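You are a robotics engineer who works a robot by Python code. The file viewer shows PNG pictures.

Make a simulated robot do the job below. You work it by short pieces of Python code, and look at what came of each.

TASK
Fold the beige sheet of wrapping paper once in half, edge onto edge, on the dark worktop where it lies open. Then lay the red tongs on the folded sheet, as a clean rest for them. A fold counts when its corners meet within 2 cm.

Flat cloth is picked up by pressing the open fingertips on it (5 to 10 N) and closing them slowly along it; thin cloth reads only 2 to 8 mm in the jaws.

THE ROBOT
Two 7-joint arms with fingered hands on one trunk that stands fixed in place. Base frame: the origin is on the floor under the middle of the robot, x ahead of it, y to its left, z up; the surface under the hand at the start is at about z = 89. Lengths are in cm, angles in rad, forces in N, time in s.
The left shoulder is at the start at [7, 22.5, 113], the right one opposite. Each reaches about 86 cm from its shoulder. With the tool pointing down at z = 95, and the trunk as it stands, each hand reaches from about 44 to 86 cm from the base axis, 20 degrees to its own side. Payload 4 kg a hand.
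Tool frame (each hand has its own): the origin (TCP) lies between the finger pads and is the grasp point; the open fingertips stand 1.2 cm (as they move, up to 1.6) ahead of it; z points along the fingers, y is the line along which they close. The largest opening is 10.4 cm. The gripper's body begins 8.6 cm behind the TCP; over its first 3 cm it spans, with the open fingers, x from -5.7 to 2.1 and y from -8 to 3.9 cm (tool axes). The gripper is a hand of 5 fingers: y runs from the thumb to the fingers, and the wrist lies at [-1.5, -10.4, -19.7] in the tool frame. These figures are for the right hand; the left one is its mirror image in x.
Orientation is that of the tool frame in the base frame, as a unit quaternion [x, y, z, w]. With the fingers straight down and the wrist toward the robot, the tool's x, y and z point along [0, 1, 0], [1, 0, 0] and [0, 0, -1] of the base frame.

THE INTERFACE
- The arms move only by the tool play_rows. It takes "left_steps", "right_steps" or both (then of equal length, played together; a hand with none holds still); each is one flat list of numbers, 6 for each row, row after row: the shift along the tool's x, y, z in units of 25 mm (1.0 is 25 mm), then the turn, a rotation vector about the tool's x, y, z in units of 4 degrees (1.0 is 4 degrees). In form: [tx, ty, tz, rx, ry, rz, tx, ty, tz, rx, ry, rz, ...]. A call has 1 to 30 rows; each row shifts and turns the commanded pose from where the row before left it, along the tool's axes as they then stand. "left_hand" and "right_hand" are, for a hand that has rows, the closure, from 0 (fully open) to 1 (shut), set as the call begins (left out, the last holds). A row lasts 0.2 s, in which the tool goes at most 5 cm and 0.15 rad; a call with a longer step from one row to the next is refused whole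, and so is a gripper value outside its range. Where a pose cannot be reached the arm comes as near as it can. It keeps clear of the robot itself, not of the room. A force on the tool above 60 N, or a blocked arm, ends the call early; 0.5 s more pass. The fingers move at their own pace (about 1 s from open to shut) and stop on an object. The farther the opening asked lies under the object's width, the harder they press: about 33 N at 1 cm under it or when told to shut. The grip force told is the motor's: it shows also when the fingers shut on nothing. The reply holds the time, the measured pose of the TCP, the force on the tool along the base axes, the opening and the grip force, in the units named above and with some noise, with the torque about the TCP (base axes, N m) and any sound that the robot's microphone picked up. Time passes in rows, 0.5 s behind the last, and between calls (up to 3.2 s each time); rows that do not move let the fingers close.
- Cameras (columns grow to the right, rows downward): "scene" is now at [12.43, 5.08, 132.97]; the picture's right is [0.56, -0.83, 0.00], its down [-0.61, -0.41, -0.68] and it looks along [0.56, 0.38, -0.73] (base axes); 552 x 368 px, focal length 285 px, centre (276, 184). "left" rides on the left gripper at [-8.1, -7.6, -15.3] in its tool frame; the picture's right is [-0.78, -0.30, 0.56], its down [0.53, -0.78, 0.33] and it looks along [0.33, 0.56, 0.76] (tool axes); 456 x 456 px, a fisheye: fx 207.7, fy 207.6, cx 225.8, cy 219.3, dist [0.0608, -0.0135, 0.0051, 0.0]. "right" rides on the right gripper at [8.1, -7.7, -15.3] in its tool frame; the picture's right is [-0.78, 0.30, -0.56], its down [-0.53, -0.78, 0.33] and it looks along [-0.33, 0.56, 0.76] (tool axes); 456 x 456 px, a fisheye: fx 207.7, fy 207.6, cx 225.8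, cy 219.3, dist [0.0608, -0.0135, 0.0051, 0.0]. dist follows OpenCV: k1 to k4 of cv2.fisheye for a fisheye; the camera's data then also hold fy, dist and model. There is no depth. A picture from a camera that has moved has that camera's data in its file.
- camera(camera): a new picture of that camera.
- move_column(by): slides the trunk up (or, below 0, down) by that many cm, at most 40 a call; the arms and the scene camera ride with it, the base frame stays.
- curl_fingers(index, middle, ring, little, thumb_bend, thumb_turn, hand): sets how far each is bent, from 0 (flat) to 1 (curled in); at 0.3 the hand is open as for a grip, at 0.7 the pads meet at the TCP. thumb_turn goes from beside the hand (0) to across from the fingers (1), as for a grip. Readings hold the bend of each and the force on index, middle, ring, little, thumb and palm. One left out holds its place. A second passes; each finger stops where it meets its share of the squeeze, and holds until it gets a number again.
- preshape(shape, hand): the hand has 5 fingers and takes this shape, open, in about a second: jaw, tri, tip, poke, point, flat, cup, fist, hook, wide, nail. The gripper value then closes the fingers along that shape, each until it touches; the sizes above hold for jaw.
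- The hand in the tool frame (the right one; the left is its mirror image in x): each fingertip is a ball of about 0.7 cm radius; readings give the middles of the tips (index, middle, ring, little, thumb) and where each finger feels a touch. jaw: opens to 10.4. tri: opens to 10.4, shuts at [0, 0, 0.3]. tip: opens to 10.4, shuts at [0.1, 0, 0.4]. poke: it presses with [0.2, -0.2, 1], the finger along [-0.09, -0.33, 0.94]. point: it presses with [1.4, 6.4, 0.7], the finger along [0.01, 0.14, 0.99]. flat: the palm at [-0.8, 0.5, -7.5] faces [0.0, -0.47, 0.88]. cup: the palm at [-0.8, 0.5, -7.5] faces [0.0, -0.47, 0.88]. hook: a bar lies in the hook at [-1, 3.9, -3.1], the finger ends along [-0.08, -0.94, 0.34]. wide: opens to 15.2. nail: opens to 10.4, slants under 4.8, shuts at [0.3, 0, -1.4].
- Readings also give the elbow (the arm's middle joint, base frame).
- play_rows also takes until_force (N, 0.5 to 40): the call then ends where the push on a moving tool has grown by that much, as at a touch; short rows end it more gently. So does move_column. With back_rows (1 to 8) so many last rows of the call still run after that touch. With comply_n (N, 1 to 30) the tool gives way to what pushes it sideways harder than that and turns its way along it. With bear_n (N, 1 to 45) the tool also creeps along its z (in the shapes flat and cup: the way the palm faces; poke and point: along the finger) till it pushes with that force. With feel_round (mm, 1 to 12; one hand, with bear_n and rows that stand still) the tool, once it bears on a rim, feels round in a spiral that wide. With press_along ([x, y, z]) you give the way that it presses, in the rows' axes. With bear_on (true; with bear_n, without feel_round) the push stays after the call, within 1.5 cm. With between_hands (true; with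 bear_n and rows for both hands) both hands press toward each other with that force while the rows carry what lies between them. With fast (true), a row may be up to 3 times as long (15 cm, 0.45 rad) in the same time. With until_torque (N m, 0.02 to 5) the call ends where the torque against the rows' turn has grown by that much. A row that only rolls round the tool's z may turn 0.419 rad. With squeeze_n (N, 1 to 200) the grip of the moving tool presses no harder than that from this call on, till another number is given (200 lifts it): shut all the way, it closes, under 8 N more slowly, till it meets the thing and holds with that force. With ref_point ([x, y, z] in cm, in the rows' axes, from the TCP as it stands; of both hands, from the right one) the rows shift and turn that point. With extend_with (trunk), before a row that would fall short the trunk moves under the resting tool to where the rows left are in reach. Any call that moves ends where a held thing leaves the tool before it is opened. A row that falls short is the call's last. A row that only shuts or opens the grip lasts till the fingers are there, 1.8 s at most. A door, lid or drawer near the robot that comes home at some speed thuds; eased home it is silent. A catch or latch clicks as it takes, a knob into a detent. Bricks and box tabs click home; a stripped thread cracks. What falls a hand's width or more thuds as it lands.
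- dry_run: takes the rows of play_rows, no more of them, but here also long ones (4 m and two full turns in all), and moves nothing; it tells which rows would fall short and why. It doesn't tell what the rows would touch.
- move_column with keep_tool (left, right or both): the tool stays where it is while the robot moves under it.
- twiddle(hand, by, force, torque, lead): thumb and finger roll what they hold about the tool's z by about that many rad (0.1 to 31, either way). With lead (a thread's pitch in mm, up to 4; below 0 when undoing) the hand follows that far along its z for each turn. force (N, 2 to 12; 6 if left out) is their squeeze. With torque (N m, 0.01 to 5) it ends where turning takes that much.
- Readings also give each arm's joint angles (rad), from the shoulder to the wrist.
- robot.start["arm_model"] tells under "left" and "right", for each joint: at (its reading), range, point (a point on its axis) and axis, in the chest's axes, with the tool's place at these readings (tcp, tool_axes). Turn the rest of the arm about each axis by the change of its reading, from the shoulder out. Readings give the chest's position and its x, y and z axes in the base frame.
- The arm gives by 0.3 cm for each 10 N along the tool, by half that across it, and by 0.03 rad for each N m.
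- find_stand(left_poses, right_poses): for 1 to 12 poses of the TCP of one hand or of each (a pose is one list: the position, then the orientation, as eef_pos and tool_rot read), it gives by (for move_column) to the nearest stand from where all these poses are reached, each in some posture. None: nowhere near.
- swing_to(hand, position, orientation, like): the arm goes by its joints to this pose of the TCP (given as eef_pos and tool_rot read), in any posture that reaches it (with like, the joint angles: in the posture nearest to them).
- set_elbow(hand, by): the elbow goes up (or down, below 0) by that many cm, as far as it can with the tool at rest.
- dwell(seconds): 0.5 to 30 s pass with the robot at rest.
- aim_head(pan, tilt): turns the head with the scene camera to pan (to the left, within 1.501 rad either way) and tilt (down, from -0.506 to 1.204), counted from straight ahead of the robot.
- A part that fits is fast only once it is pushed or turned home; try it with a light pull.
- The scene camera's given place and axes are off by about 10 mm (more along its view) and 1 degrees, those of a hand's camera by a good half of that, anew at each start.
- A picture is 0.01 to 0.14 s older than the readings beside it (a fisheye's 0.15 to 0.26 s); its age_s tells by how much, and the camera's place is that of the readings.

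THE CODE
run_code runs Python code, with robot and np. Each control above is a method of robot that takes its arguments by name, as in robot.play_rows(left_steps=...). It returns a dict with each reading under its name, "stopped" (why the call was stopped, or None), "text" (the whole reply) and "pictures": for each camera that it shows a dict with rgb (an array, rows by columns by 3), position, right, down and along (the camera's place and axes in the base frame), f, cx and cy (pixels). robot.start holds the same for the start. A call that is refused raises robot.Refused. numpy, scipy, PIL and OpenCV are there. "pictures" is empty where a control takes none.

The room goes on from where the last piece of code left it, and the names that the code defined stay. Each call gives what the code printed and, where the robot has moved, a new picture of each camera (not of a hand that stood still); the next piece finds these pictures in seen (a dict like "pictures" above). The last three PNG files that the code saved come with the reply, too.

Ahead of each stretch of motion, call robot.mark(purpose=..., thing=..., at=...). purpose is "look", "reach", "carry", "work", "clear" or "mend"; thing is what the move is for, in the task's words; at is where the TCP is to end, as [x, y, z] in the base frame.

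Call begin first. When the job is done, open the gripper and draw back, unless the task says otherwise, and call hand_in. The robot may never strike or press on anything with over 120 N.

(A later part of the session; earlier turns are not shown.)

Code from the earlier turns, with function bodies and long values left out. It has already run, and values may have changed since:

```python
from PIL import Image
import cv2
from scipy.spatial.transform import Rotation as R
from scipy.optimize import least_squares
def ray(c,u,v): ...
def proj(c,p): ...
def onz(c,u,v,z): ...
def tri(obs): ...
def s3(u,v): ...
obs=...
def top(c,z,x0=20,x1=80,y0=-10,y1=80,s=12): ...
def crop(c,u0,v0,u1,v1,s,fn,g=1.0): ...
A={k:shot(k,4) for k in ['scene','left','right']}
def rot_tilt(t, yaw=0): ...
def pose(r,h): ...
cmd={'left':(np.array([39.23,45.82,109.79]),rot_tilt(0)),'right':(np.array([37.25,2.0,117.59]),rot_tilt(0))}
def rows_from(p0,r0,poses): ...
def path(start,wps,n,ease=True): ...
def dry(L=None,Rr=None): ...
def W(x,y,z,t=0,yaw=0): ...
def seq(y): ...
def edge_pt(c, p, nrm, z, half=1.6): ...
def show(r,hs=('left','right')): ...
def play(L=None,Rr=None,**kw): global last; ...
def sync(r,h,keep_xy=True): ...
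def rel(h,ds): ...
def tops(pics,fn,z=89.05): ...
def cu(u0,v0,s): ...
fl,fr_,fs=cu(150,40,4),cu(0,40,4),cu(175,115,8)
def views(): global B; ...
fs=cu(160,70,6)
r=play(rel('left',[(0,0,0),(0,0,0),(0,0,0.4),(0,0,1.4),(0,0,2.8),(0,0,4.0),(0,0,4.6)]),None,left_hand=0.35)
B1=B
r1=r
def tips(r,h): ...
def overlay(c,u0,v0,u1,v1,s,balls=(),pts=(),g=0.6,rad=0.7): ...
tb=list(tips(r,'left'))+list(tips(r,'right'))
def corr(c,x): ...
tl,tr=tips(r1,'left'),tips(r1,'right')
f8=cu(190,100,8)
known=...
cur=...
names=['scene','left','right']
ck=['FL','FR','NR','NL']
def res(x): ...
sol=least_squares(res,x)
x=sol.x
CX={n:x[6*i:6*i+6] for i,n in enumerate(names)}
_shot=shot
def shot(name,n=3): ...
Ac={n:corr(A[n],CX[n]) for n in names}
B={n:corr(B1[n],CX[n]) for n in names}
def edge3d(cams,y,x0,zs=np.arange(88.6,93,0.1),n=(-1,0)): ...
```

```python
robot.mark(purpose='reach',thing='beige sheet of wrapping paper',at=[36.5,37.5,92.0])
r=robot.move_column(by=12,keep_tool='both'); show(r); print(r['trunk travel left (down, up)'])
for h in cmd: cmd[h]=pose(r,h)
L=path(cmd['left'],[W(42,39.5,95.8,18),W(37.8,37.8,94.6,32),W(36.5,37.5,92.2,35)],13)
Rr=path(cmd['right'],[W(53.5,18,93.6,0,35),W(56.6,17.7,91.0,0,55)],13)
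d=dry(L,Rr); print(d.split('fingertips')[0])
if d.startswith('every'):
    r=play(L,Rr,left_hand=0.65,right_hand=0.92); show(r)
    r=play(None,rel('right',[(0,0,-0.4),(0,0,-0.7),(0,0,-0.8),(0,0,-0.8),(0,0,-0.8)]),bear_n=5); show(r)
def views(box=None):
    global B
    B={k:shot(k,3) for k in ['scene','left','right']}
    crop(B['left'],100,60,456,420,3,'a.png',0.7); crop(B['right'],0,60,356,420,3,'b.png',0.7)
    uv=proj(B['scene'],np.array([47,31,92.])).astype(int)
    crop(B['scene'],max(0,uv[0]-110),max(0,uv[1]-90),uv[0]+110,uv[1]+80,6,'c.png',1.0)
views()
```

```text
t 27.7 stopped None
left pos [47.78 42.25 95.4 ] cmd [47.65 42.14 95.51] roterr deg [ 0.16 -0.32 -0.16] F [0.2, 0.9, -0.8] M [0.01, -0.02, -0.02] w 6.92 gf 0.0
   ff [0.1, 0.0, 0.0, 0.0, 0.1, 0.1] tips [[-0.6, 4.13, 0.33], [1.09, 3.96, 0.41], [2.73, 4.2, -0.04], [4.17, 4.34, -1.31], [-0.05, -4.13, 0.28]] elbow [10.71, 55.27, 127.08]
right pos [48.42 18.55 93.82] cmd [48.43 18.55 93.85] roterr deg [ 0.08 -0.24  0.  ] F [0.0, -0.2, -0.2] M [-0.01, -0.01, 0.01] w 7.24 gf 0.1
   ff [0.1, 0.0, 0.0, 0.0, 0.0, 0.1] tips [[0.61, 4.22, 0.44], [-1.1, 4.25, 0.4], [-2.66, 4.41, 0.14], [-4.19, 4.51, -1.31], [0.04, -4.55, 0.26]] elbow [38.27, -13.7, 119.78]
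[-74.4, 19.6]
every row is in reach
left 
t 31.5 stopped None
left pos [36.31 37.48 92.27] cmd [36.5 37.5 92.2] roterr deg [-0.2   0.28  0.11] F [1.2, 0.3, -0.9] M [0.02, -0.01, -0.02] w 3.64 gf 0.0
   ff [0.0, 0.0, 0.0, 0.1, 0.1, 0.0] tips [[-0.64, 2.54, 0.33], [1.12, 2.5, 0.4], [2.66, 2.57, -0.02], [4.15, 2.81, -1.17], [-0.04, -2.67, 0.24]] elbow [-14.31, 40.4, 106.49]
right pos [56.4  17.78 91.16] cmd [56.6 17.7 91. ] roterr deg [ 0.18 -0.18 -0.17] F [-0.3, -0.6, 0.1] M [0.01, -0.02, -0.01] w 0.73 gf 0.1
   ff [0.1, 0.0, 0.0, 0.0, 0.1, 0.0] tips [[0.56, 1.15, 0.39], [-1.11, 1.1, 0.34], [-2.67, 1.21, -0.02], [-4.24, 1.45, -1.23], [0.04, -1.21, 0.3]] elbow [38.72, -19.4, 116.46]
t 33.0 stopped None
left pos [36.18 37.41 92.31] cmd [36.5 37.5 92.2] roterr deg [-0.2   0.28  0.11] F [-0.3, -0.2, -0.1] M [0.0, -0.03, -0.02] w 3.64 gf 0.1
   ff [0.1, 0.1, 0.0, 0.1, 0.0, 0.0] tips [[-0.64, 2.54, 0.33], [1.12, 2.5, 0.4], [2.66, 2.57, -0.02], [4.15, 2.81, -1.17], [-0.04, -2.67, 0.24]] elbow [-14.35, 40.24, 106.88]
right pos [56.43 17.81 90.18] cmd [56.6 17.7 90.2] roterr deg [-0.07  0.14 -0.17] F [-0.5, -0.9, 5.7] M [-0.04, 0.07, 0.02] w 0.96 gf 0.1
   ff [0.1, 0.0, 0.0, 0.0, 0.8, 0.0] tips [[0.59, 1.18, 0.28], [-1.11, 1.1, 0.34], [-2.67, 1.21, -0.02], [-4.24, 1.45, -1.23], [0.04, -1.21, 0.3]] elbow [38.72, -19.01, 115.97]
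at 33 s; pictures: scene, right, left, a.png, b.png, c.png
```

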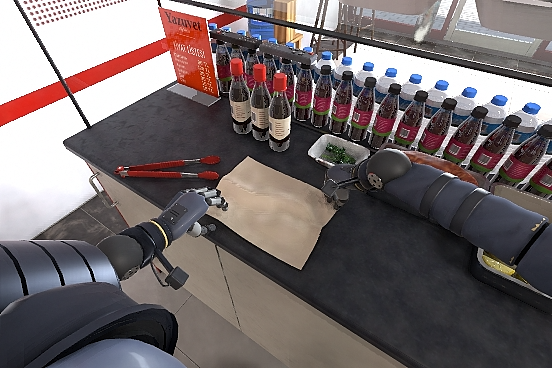

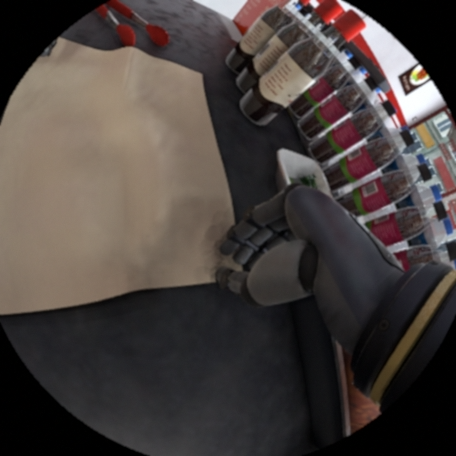

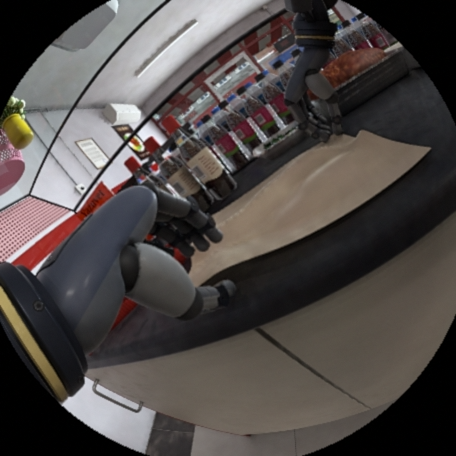

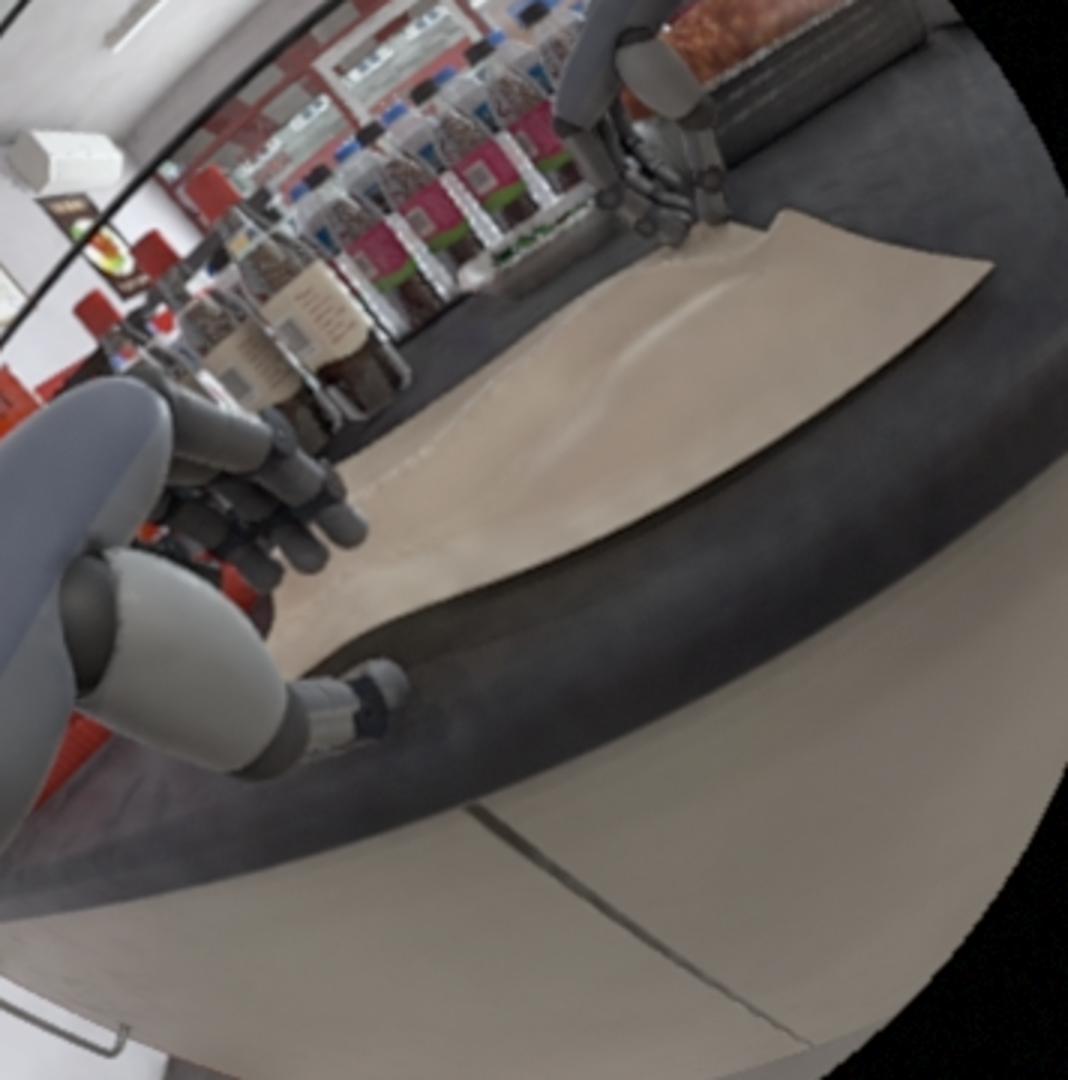

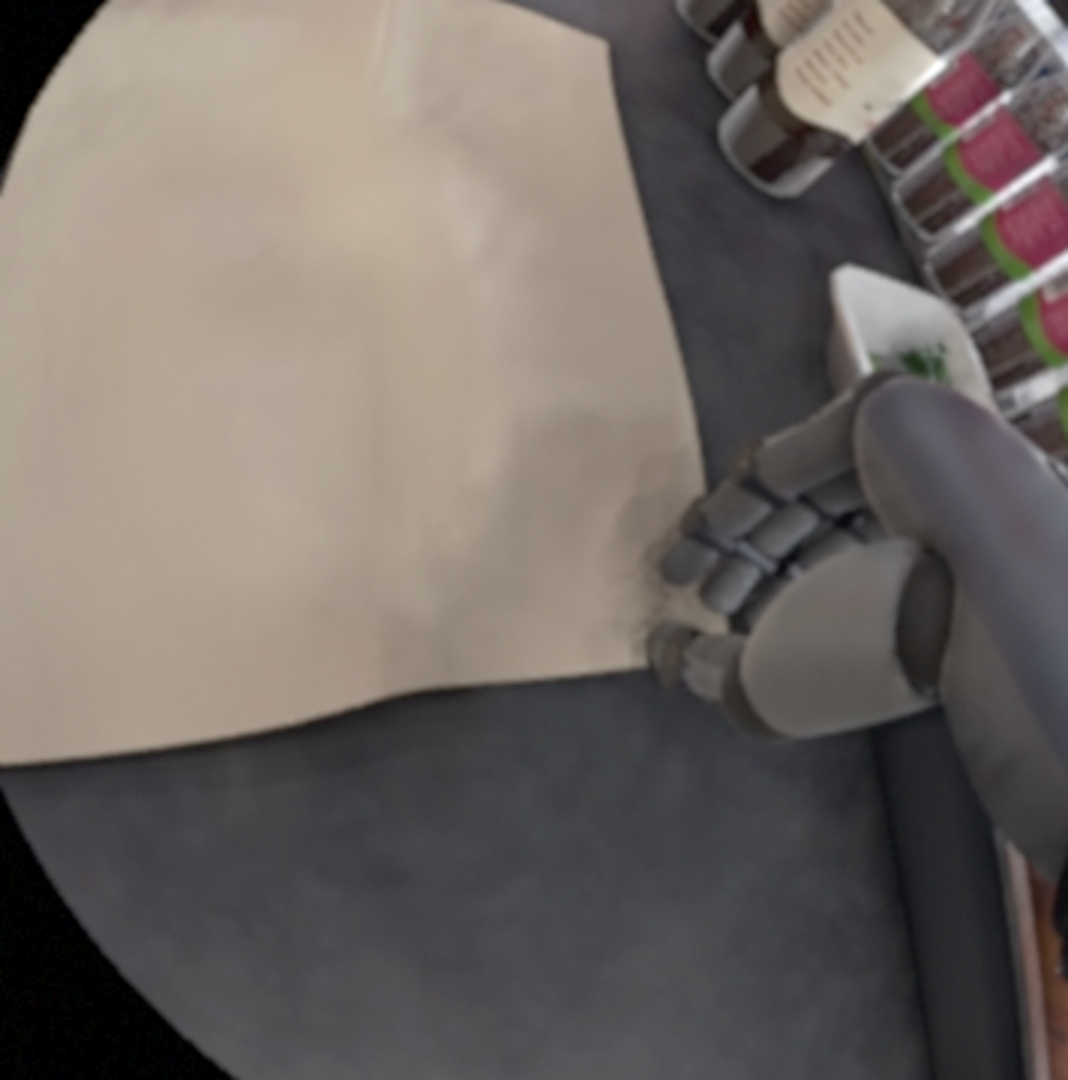

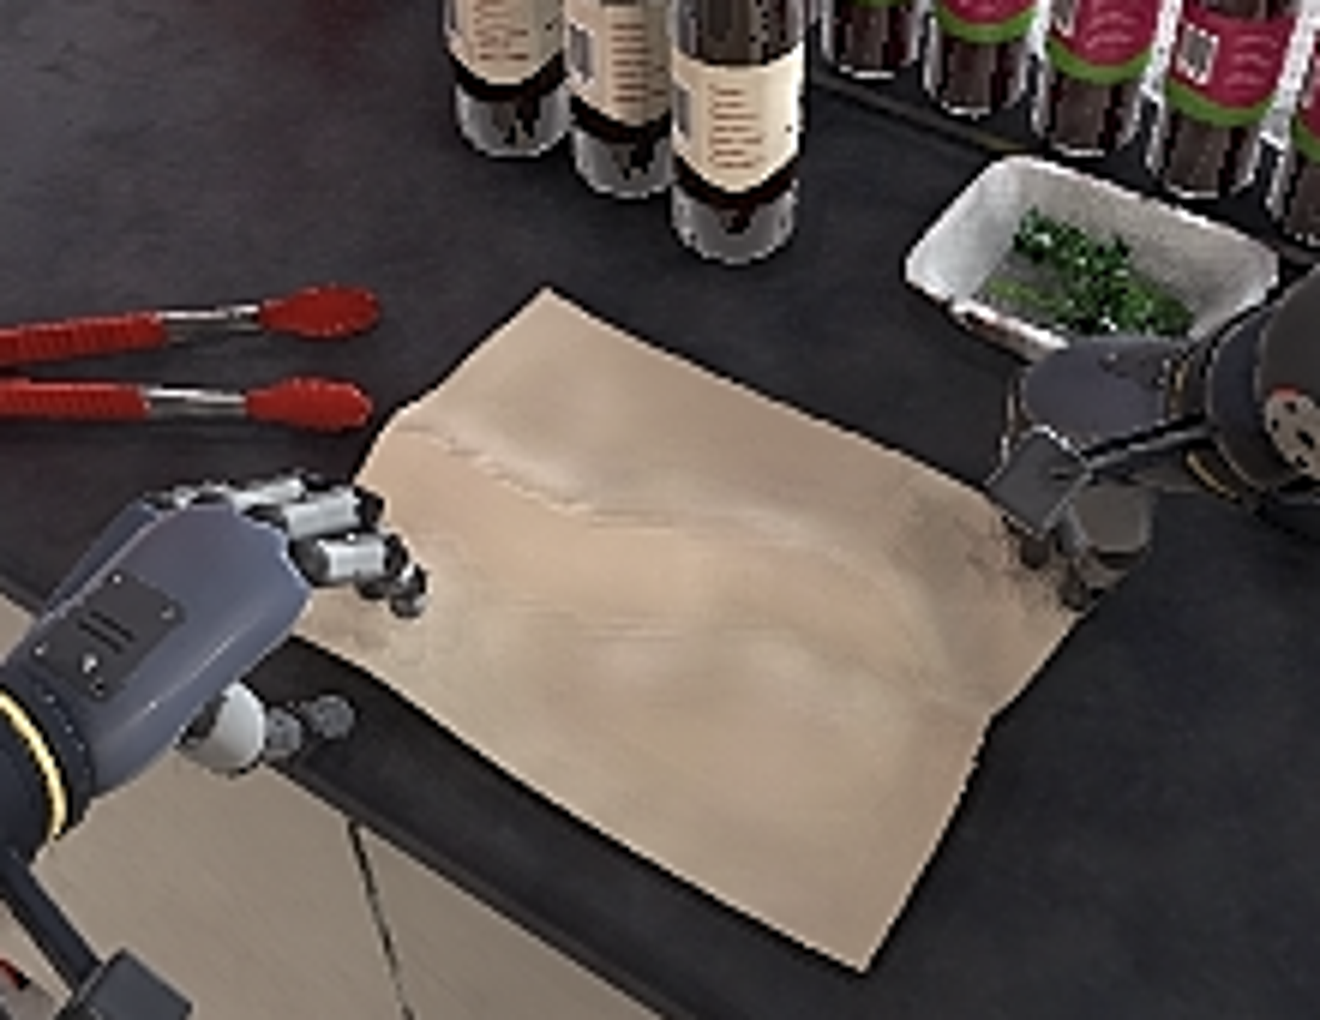

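```python
E=[edge3d([B['scene'],B['left']],y,36.3) for y in (39,37.5,36,34,31)]
for e in E: print(e)
cmd['right']=(pose(r,'right')[0],cmd['right'][1])
cmd['left']=(pose(r,'left')[0],cmd['left'][1])
if E[1] is not None and E[1][2]>90.6:
    xe=E[1][0]
    r=play(path(cmd['left'],[W(37.0,37.5,91.7,35),W(xe+2.3,37.5,91.65,35)],5),None); show(r,['left'])
    print(tips(r,'left'))
    views()
```

```text
[36.04 39.   91.3   0.01]
[36.18 37.5  91.3   0.04]
[36.14 36.   91.1   0.05]
[36.02 34.   90.9   0.03]
[36.   31.   90.3   0.02]
t 34.5 stopped None
left pos [38.67 37.29 91.61] cmd [38.48 37.5  91.65] roterr deg [-0.2   0.28  0.11] F [-0.3, -0.4, -0.5] M [0.01, -0.02, 0.0] w 3.64 gf 0.0
   ff [0.0, 0.0, 0.0, 0.0, 0.0, 0.1] tips [[-0.64, 2.54, 0.33], [1.12, 2.5, 0.4], [2.66, 2.57, -0.02], [4.15, 2.81, -1.17], [-0.04, -2.67, 0.24]] elbow [-11.75, 40.56, 104.75]
[[40.95 36.66 92.79]
 [40.95 38.42 92.7 ]
 [40.77 39.96 93.08]
 [40.31 41.45 94.16]
 [36.61 37.24 89.89]]
at 35 s; pictures: scene, left, a.png, b.png, c.png
```

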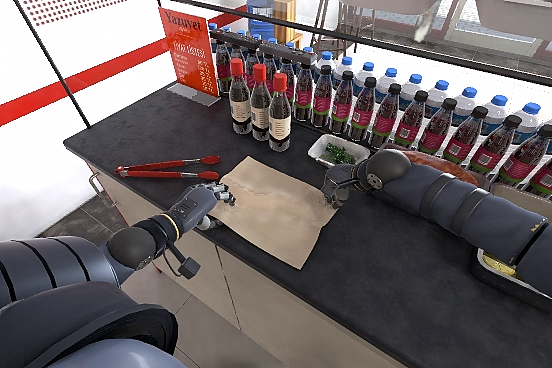

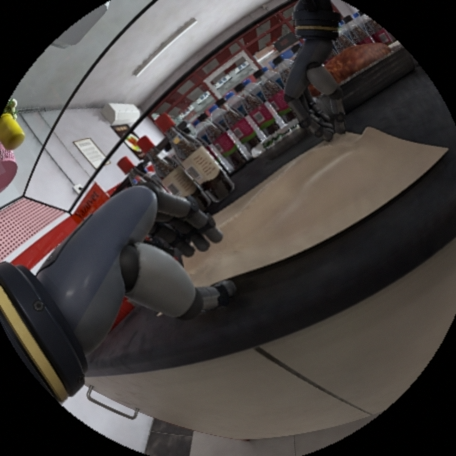

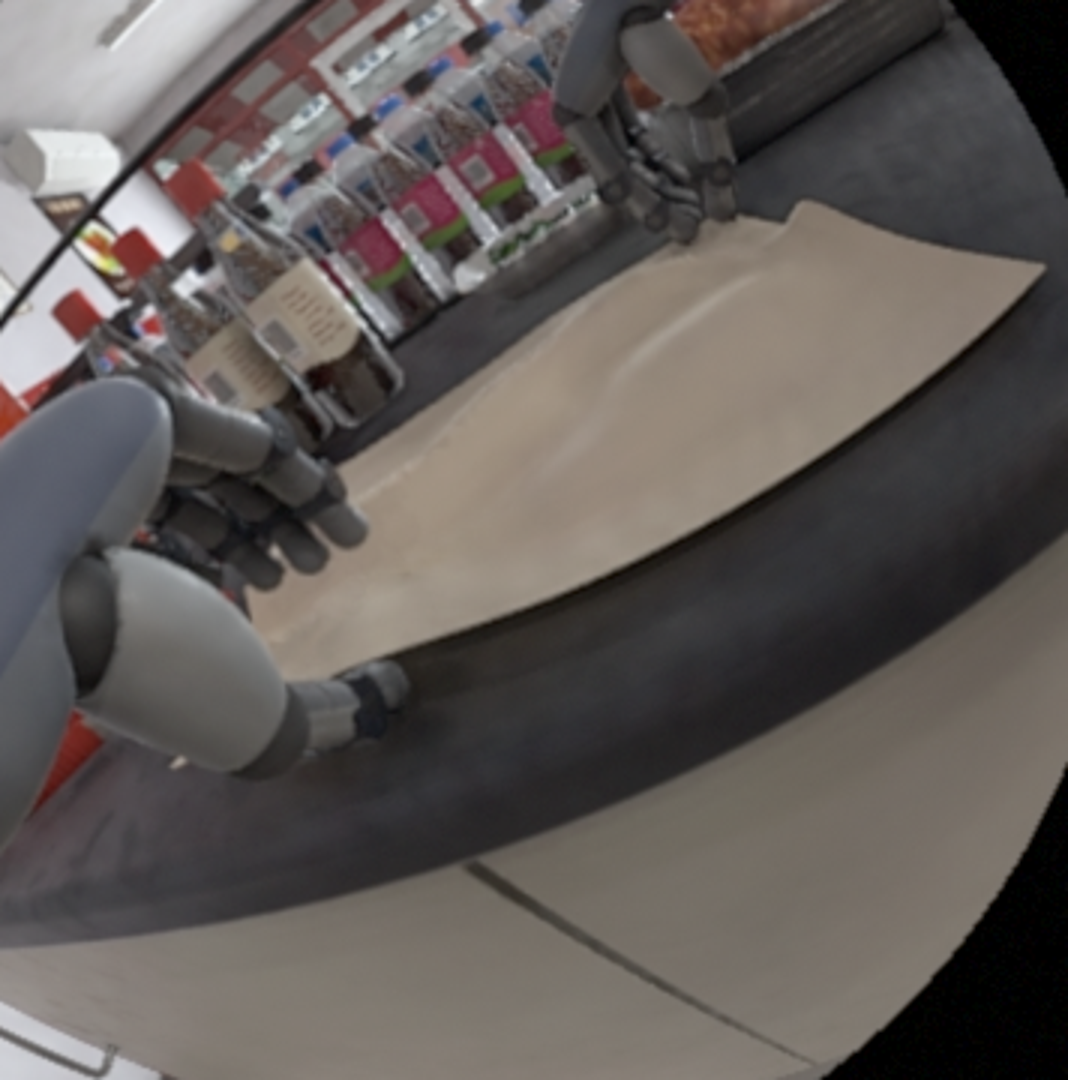

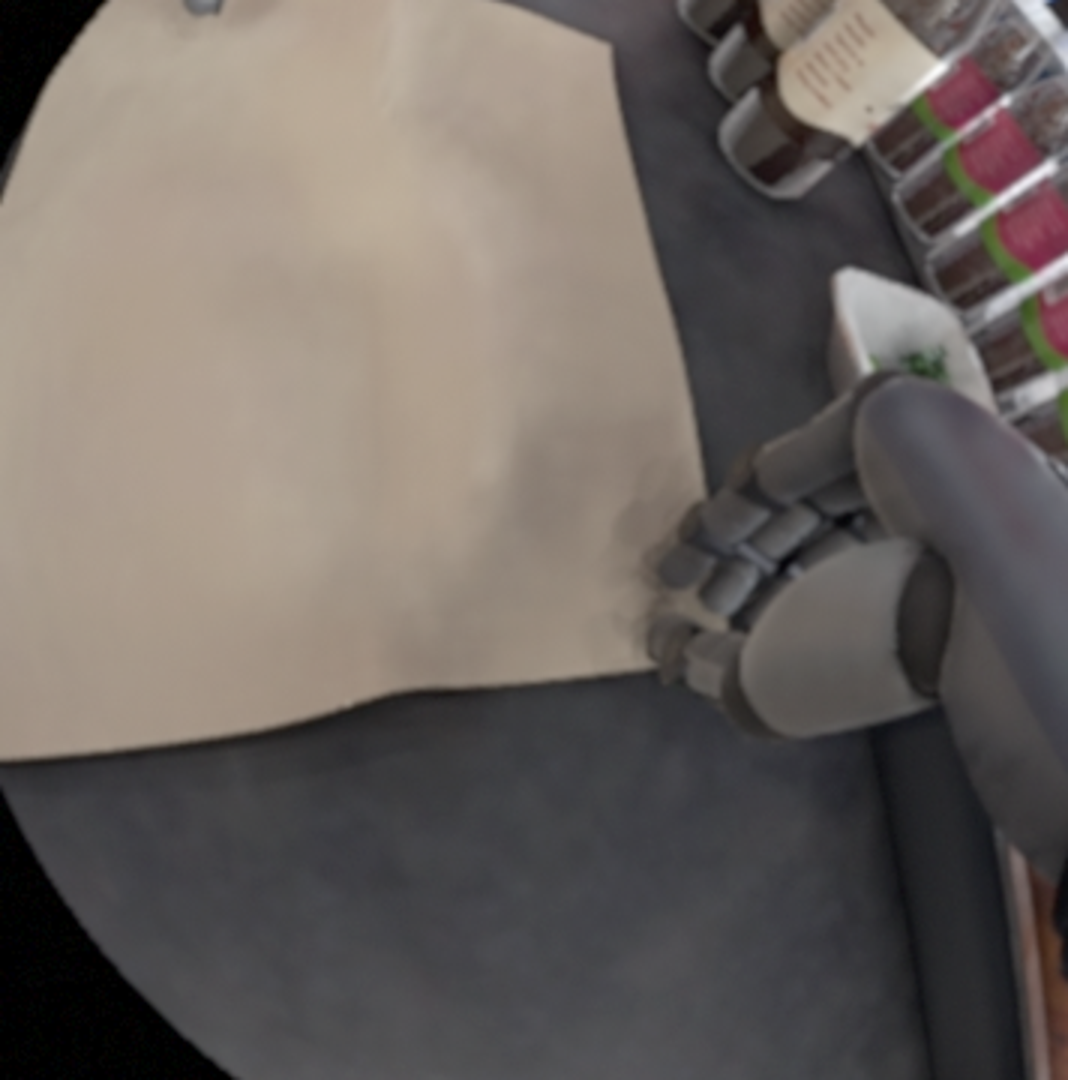

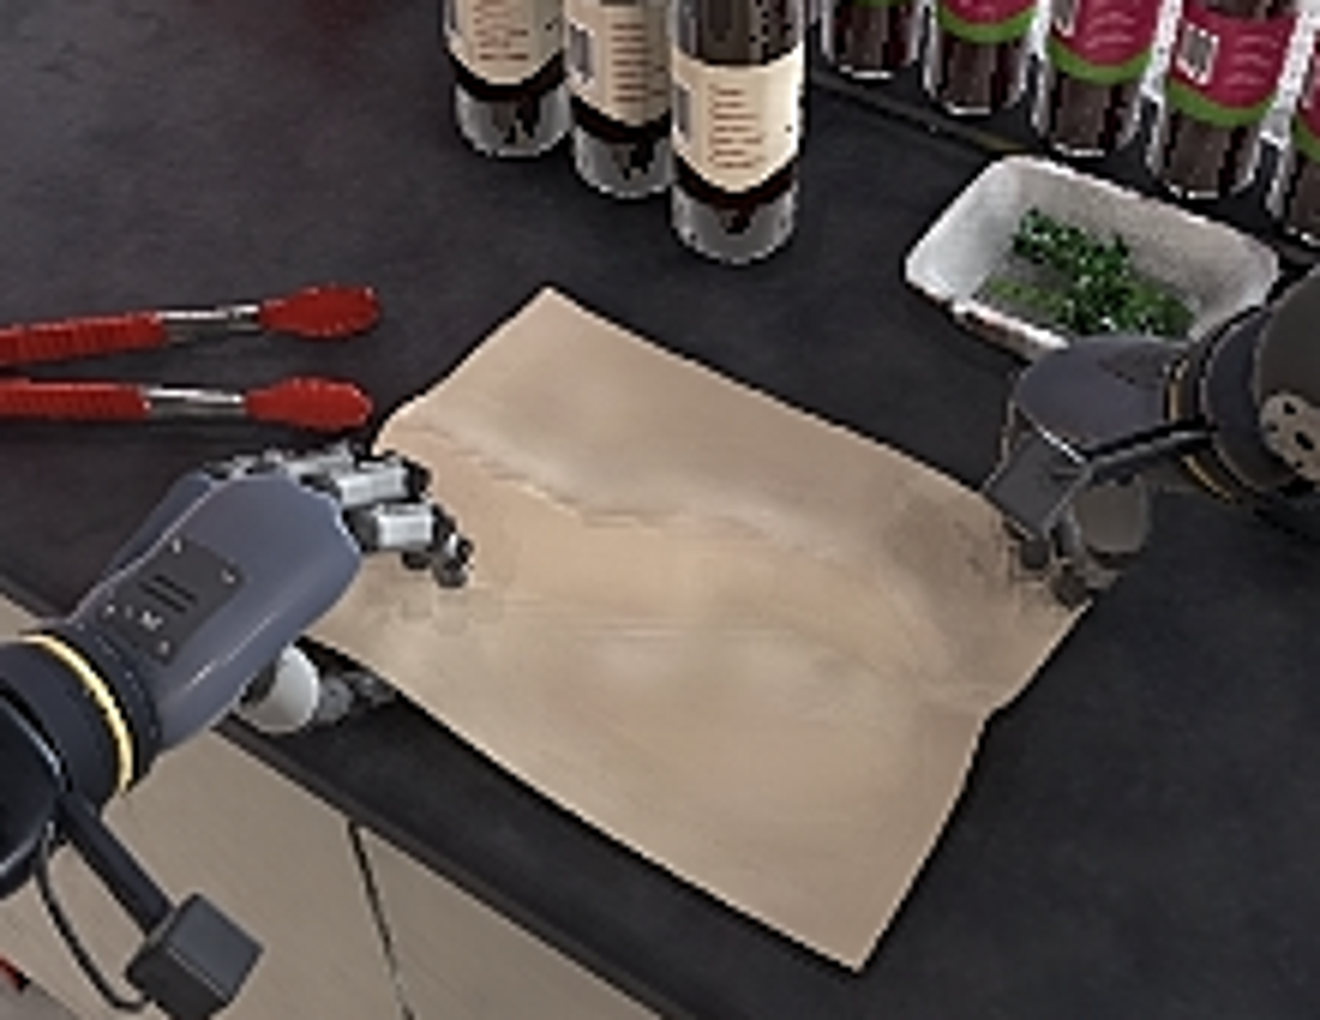

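```python
cmd['left']=(pose(r,'left')[0],cmd['left'][1])
robot.mark(purpose='work',thing='beige sheet of wrapping paper',at=[38.5,37.3,92.6])
r=play(rel('left',[(0,0,0.2),(-0.05,0,0.45),(-0.1,0,0.7),(-0.15,0,0.9),(-0.15,0,1.0),(-0.15,0,1.0)]),None,left_hand=1.0,squeeze_n=6); show(r)
views()
```

```text
t 36.6 stopped None
left pos [38.42 37.48 92.6 ] cmd [38.52 37.29 92.61] roterr deg [-0.2   0.13  0.11] F [-1.6, -0.5, 1.7] M [-0.01, -0.04, -0.04] w 0.01 gf 2.7
   ff [0.0, 0.1, 0.0, 0.0, 0.1, 0.0] tips [[-0.61, 0.35, 0.39], [1.15, 0.21, 0.64], [2.67, 0.25, 0.06], [4.35, 0.31, -1.15], [0.03, -1.14, 0.49]] elbow [-12.3, 40.94, 105.27]
right pos [56.37 18.04 90.14] cmd [56.43 17.81 90.18] roterr deg [ 0.14  0.07 -0.02] F [0.5, 0.8, 4.7] M [-0.06, 0.05, -0.01] w 0.95 gf 0.1
   ff [0.1, 0.0, 0.0, 0.0, 0.9, 0.0] tips [[0.54, 1.03, 0.38], [-1.08, 1.36, 0.37], [-2.67, 1.21, -0.02], [-4.24, 1.45, -1.23], [-0.02, -1.12, 0.33]] elbow [38.63, -19.0, 115.92]
at 37 s; pictures: scene, left, a.png, b.png, c.png
```

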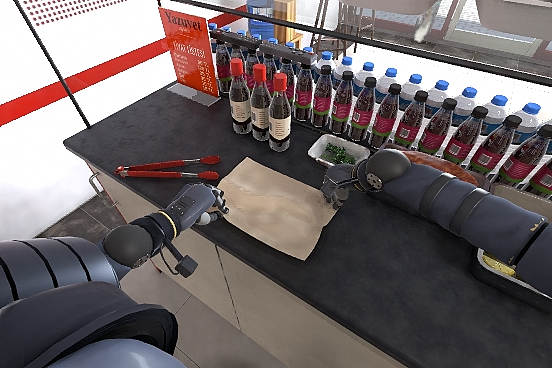

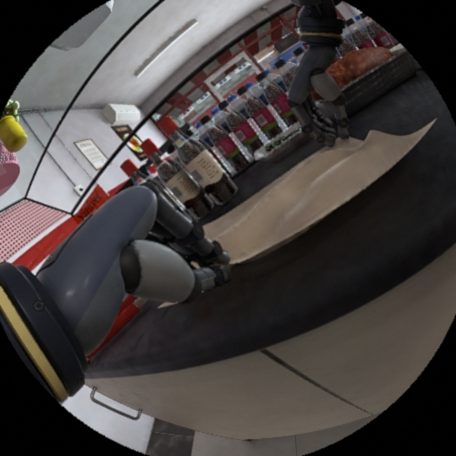

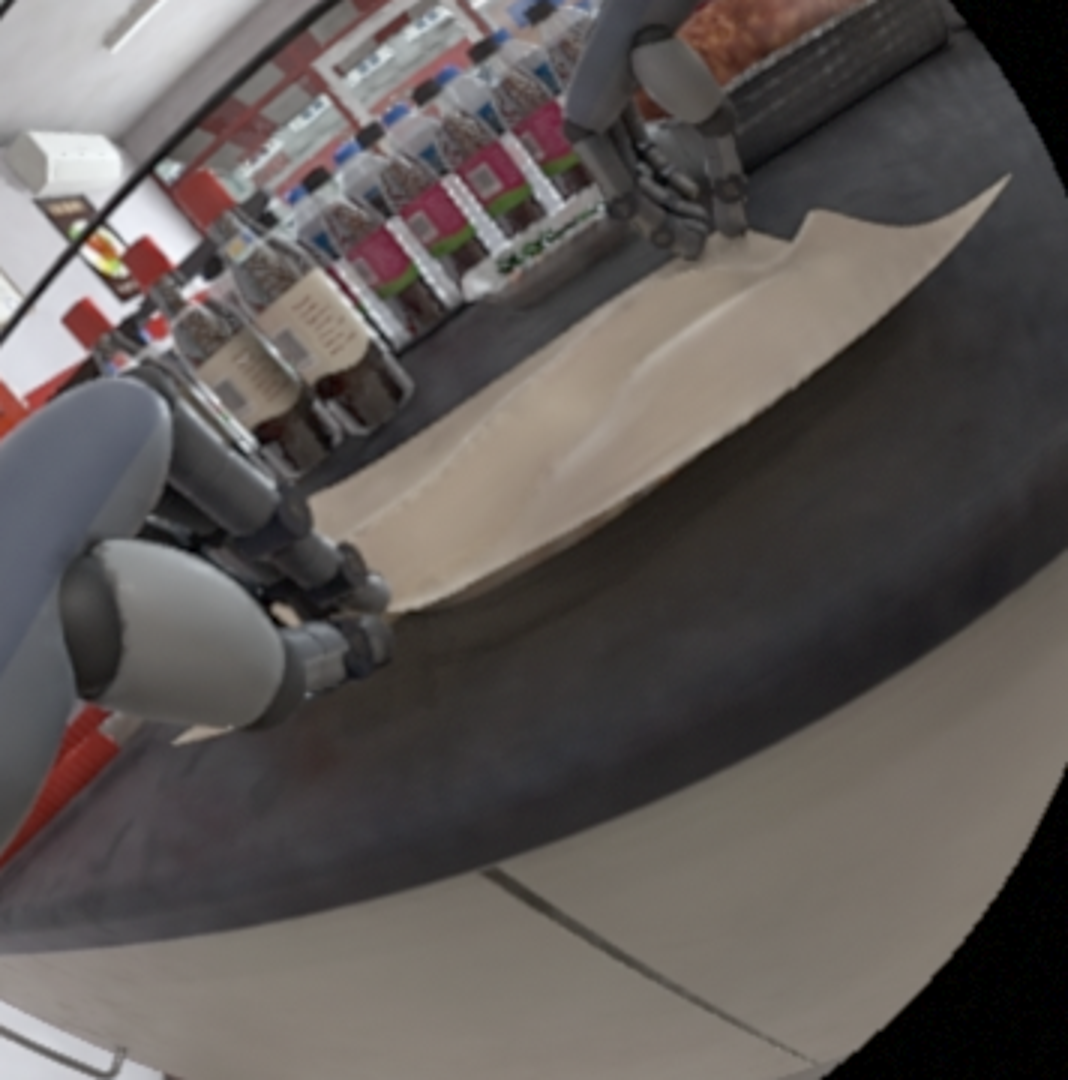

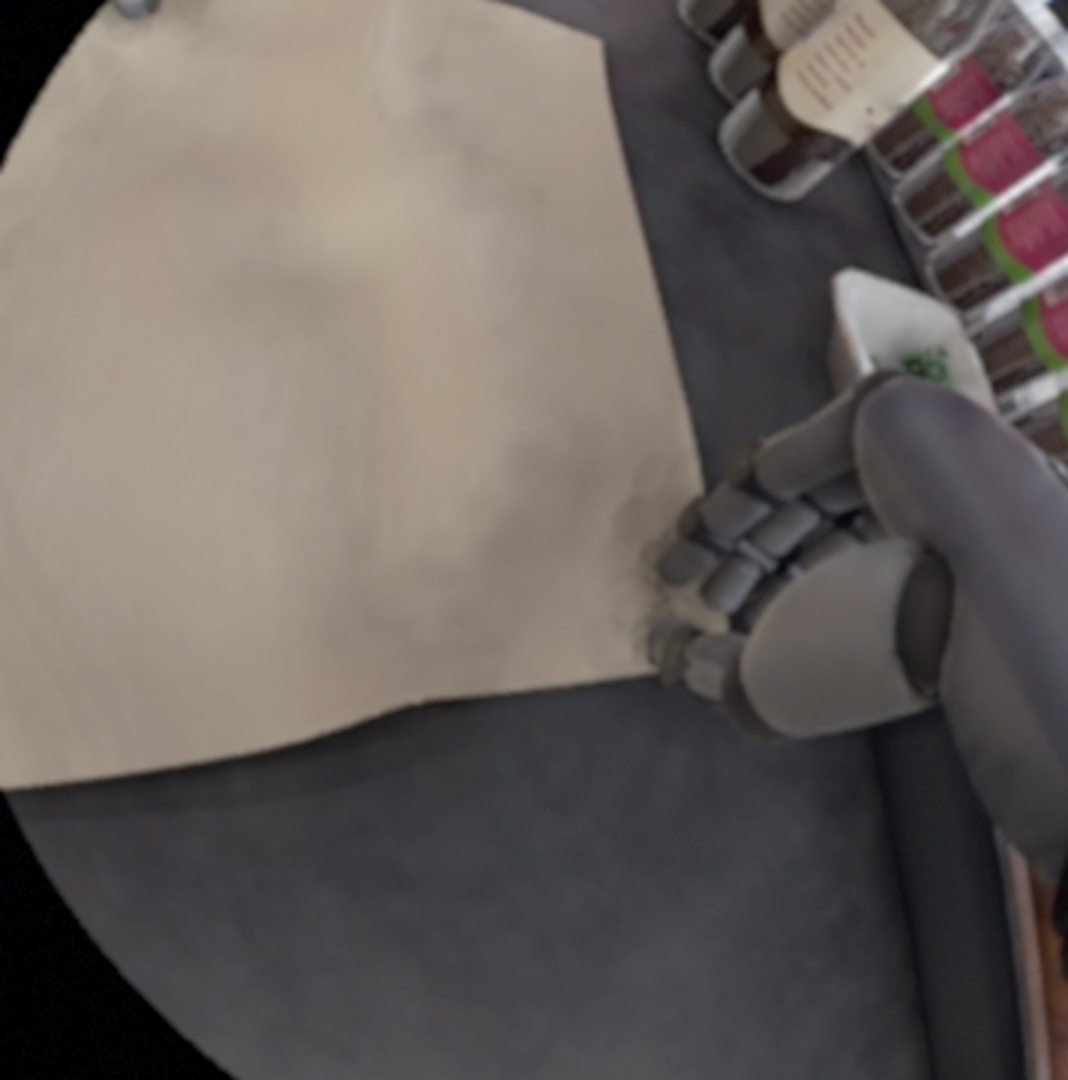

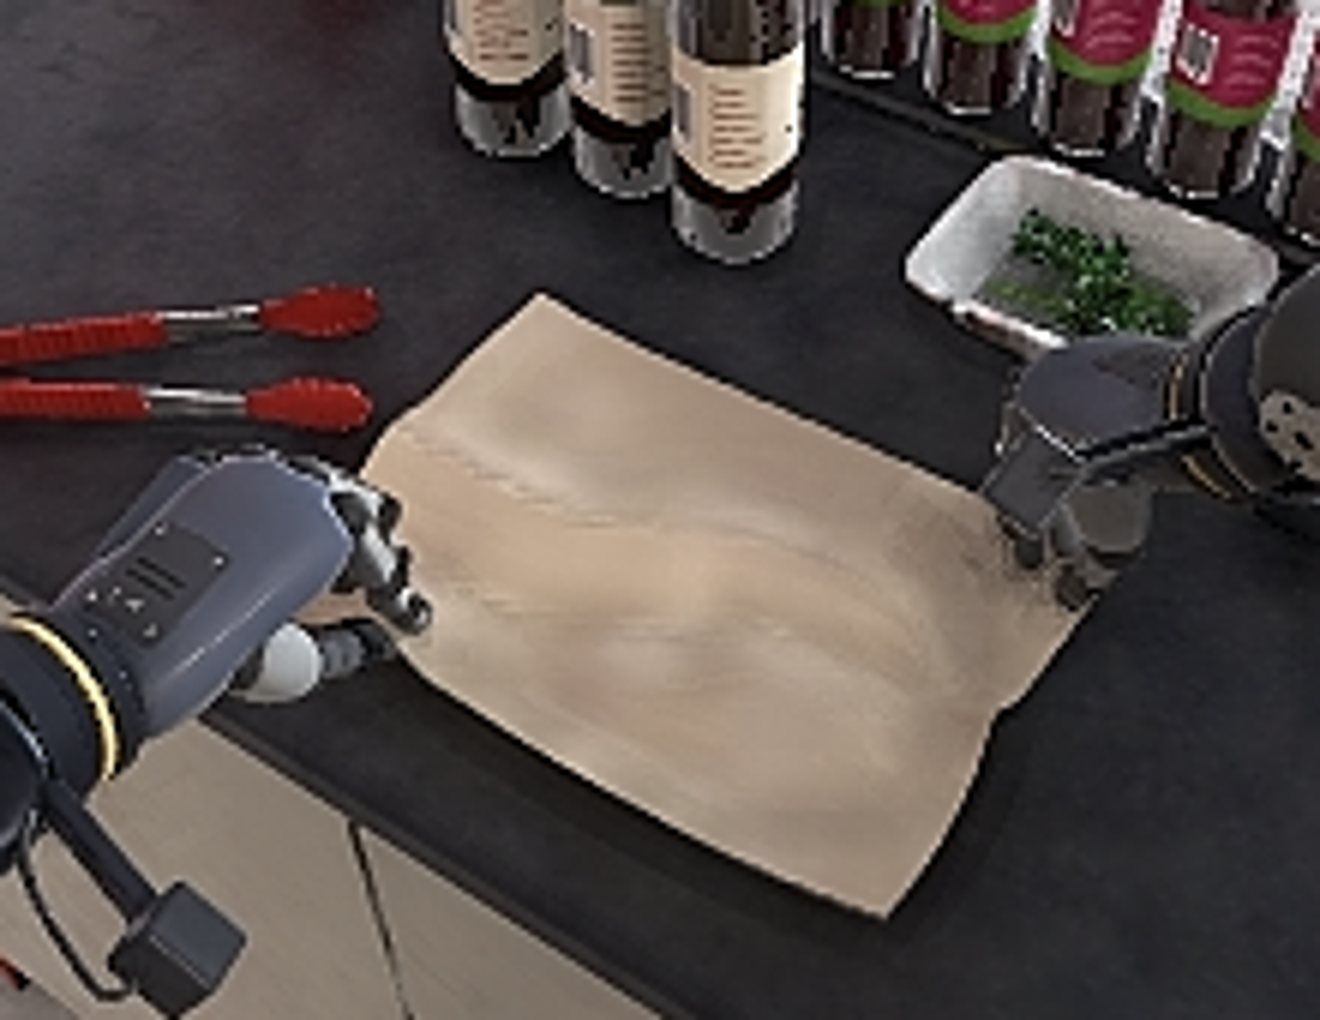

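```python
tb=list(tips(r,'left'))
uv=proj(B['scene'],tb[4]).astype(int)
Image.fromarray(np.hstack([overlay(B['scene'],uv[0]-30,uv[1]-30,uv[0]+25,uv[1]+30,14,tb,g=0.7),overlay(B['left'],170,220,270,325,8,tb,g=0.55)])).save('a.png')
print(np.array(tb))
print('NR',tri([(B['scene'],*cu(*(proj(B['scene'],np.array([47,31,92.])).astype(int)-[110,90]),6)(887,918)),(B['left'],*cu(100,60,3)(1011,173))]))
print('NL on z',[onz(B['left'],*cu(100,60,3)(172,743),z) for z in (91,92,93)])
```

```text
[[38.93 36.87 92.48]
 [38.96 38.63 92.19]
 [38.65 40.15 92.68]
 [38.01 41.83 93.71]
 [37.76 37.51 91.55]]
NR (array([37.44, 15.52, 92.75]), [array([-0. , -0.4]), array([1. , 0.3])])
NL on z [array([38.45, 47.72, 91.  ]), array([36.91, 45.66, 92.  ]), array([35.36, 43.6 , 93.  ])]
at 37 s; pictures: a.png
```

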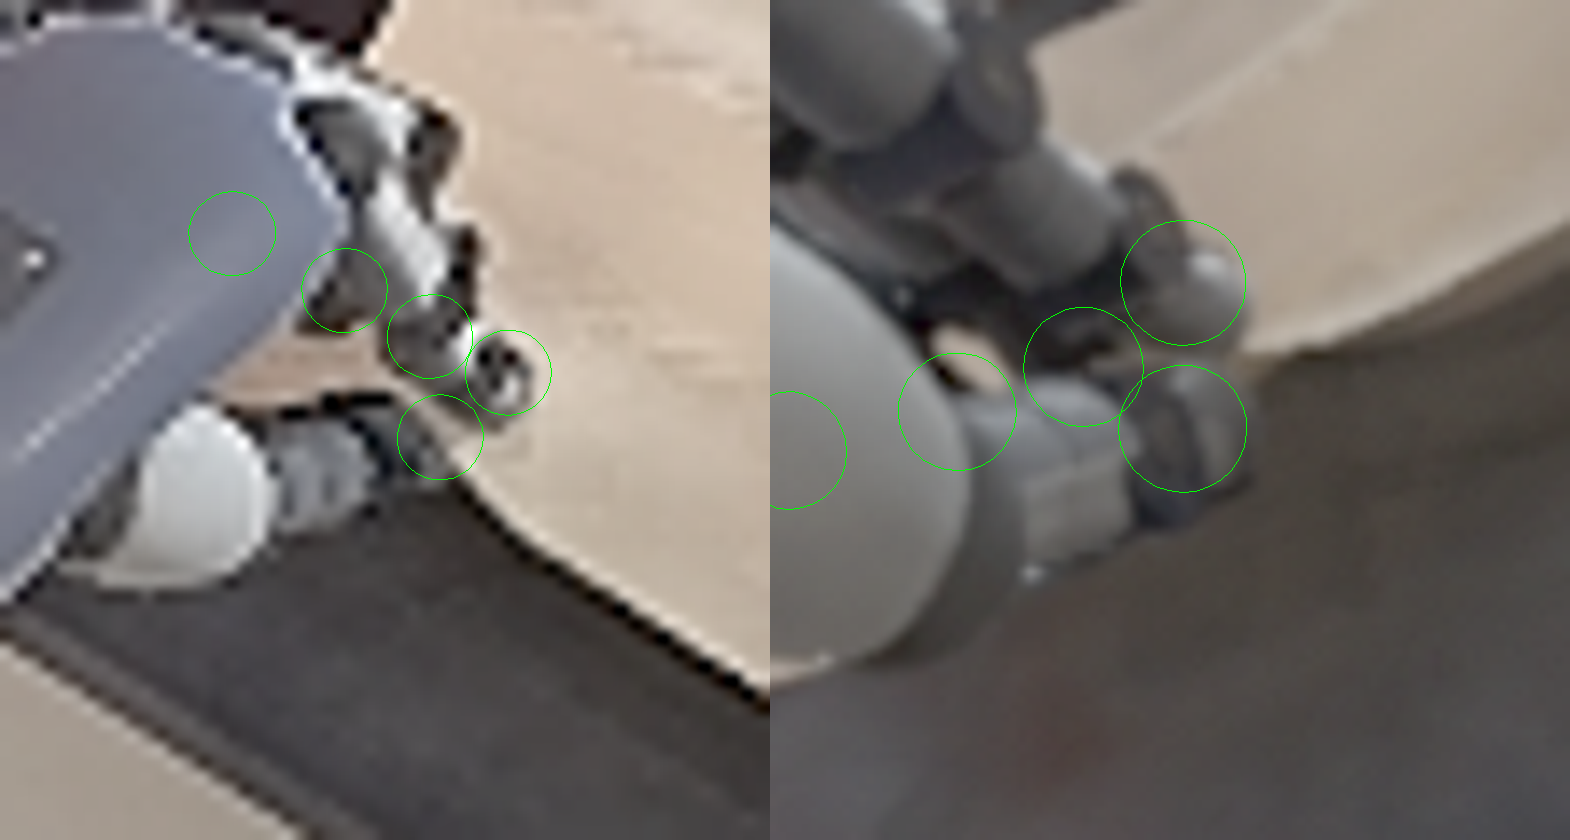

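```python
cmd['left']=(pose(r,'left')[0],cmd['left'][1])
robot.mark(purpose='work',thing='beige sheet of wrapping paper',at=[54.2,38,90.5])
n=14
L=path(cmd['left'],[W(41,37.6,96,28),W(44.5,37.7,98.8,15),W(48.5,37.9,99.2,0)],n)
p=cmd['right'][0]
Rr=path(cmd['right'],[(p+[-3,0,-0.08],cmd['right'][1])],n)
d=dry(L,Rr); print(d.split('fingertips')[0])
if d.startswith('every'):
    r=play(L,None,squeeze_n=10,left_hand=1.0,right_steps=rows_from(*cmd['right'],Rr)); cmd['right']=Rr[-1]; show(r)
    views()
```

```text
every row is in reach
left 
t 40.3 stopped None
left pos [48.54 37.88 99.18] cmd [48.5 37.9 99.2] roterr deg [-0.49 -0.16  0.  ] F [-0.8, 0.5, 0.5] M [0.02, 0.03, 0.0] w 0.01 gf 9.7
   ff [0.0, 0.0, 0.0, 0.1, 0.1, 0.0] tips [[-0.56, 0.08, 0.44], [1.13, -0.02, 0.39], [2.75, -0.01, 0.04], [4.27, 0.24, -1.16], [0.05, -0.86, 0.41]] elbow [10.66, 53.89, 115.62]
right pos [53.45 17.86 90.25] cmd [53.43 17.81 90.1 ] roterr deg [ 0.11 -0.03 -0.17] F [1.8, 0.0, 6.7] M [-0.04, 0.05, -0.01] w 0.99 gf 0.1
   ff [0.1, 0.0, 0.0, 0.0, 0.5, 0.1] tips [[0.58, 1.25, 0.42], [-1.08, 1.36, 0.37], [-2.67, 1.21, -0.02], [-4.24, 1.45, -1.23], [0.04, -1.18, 0.26]] elbow [39.04, -20.43, 115.99]
at 42 s; pictures: scene, right, left, a.png, b.png, c.png
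```

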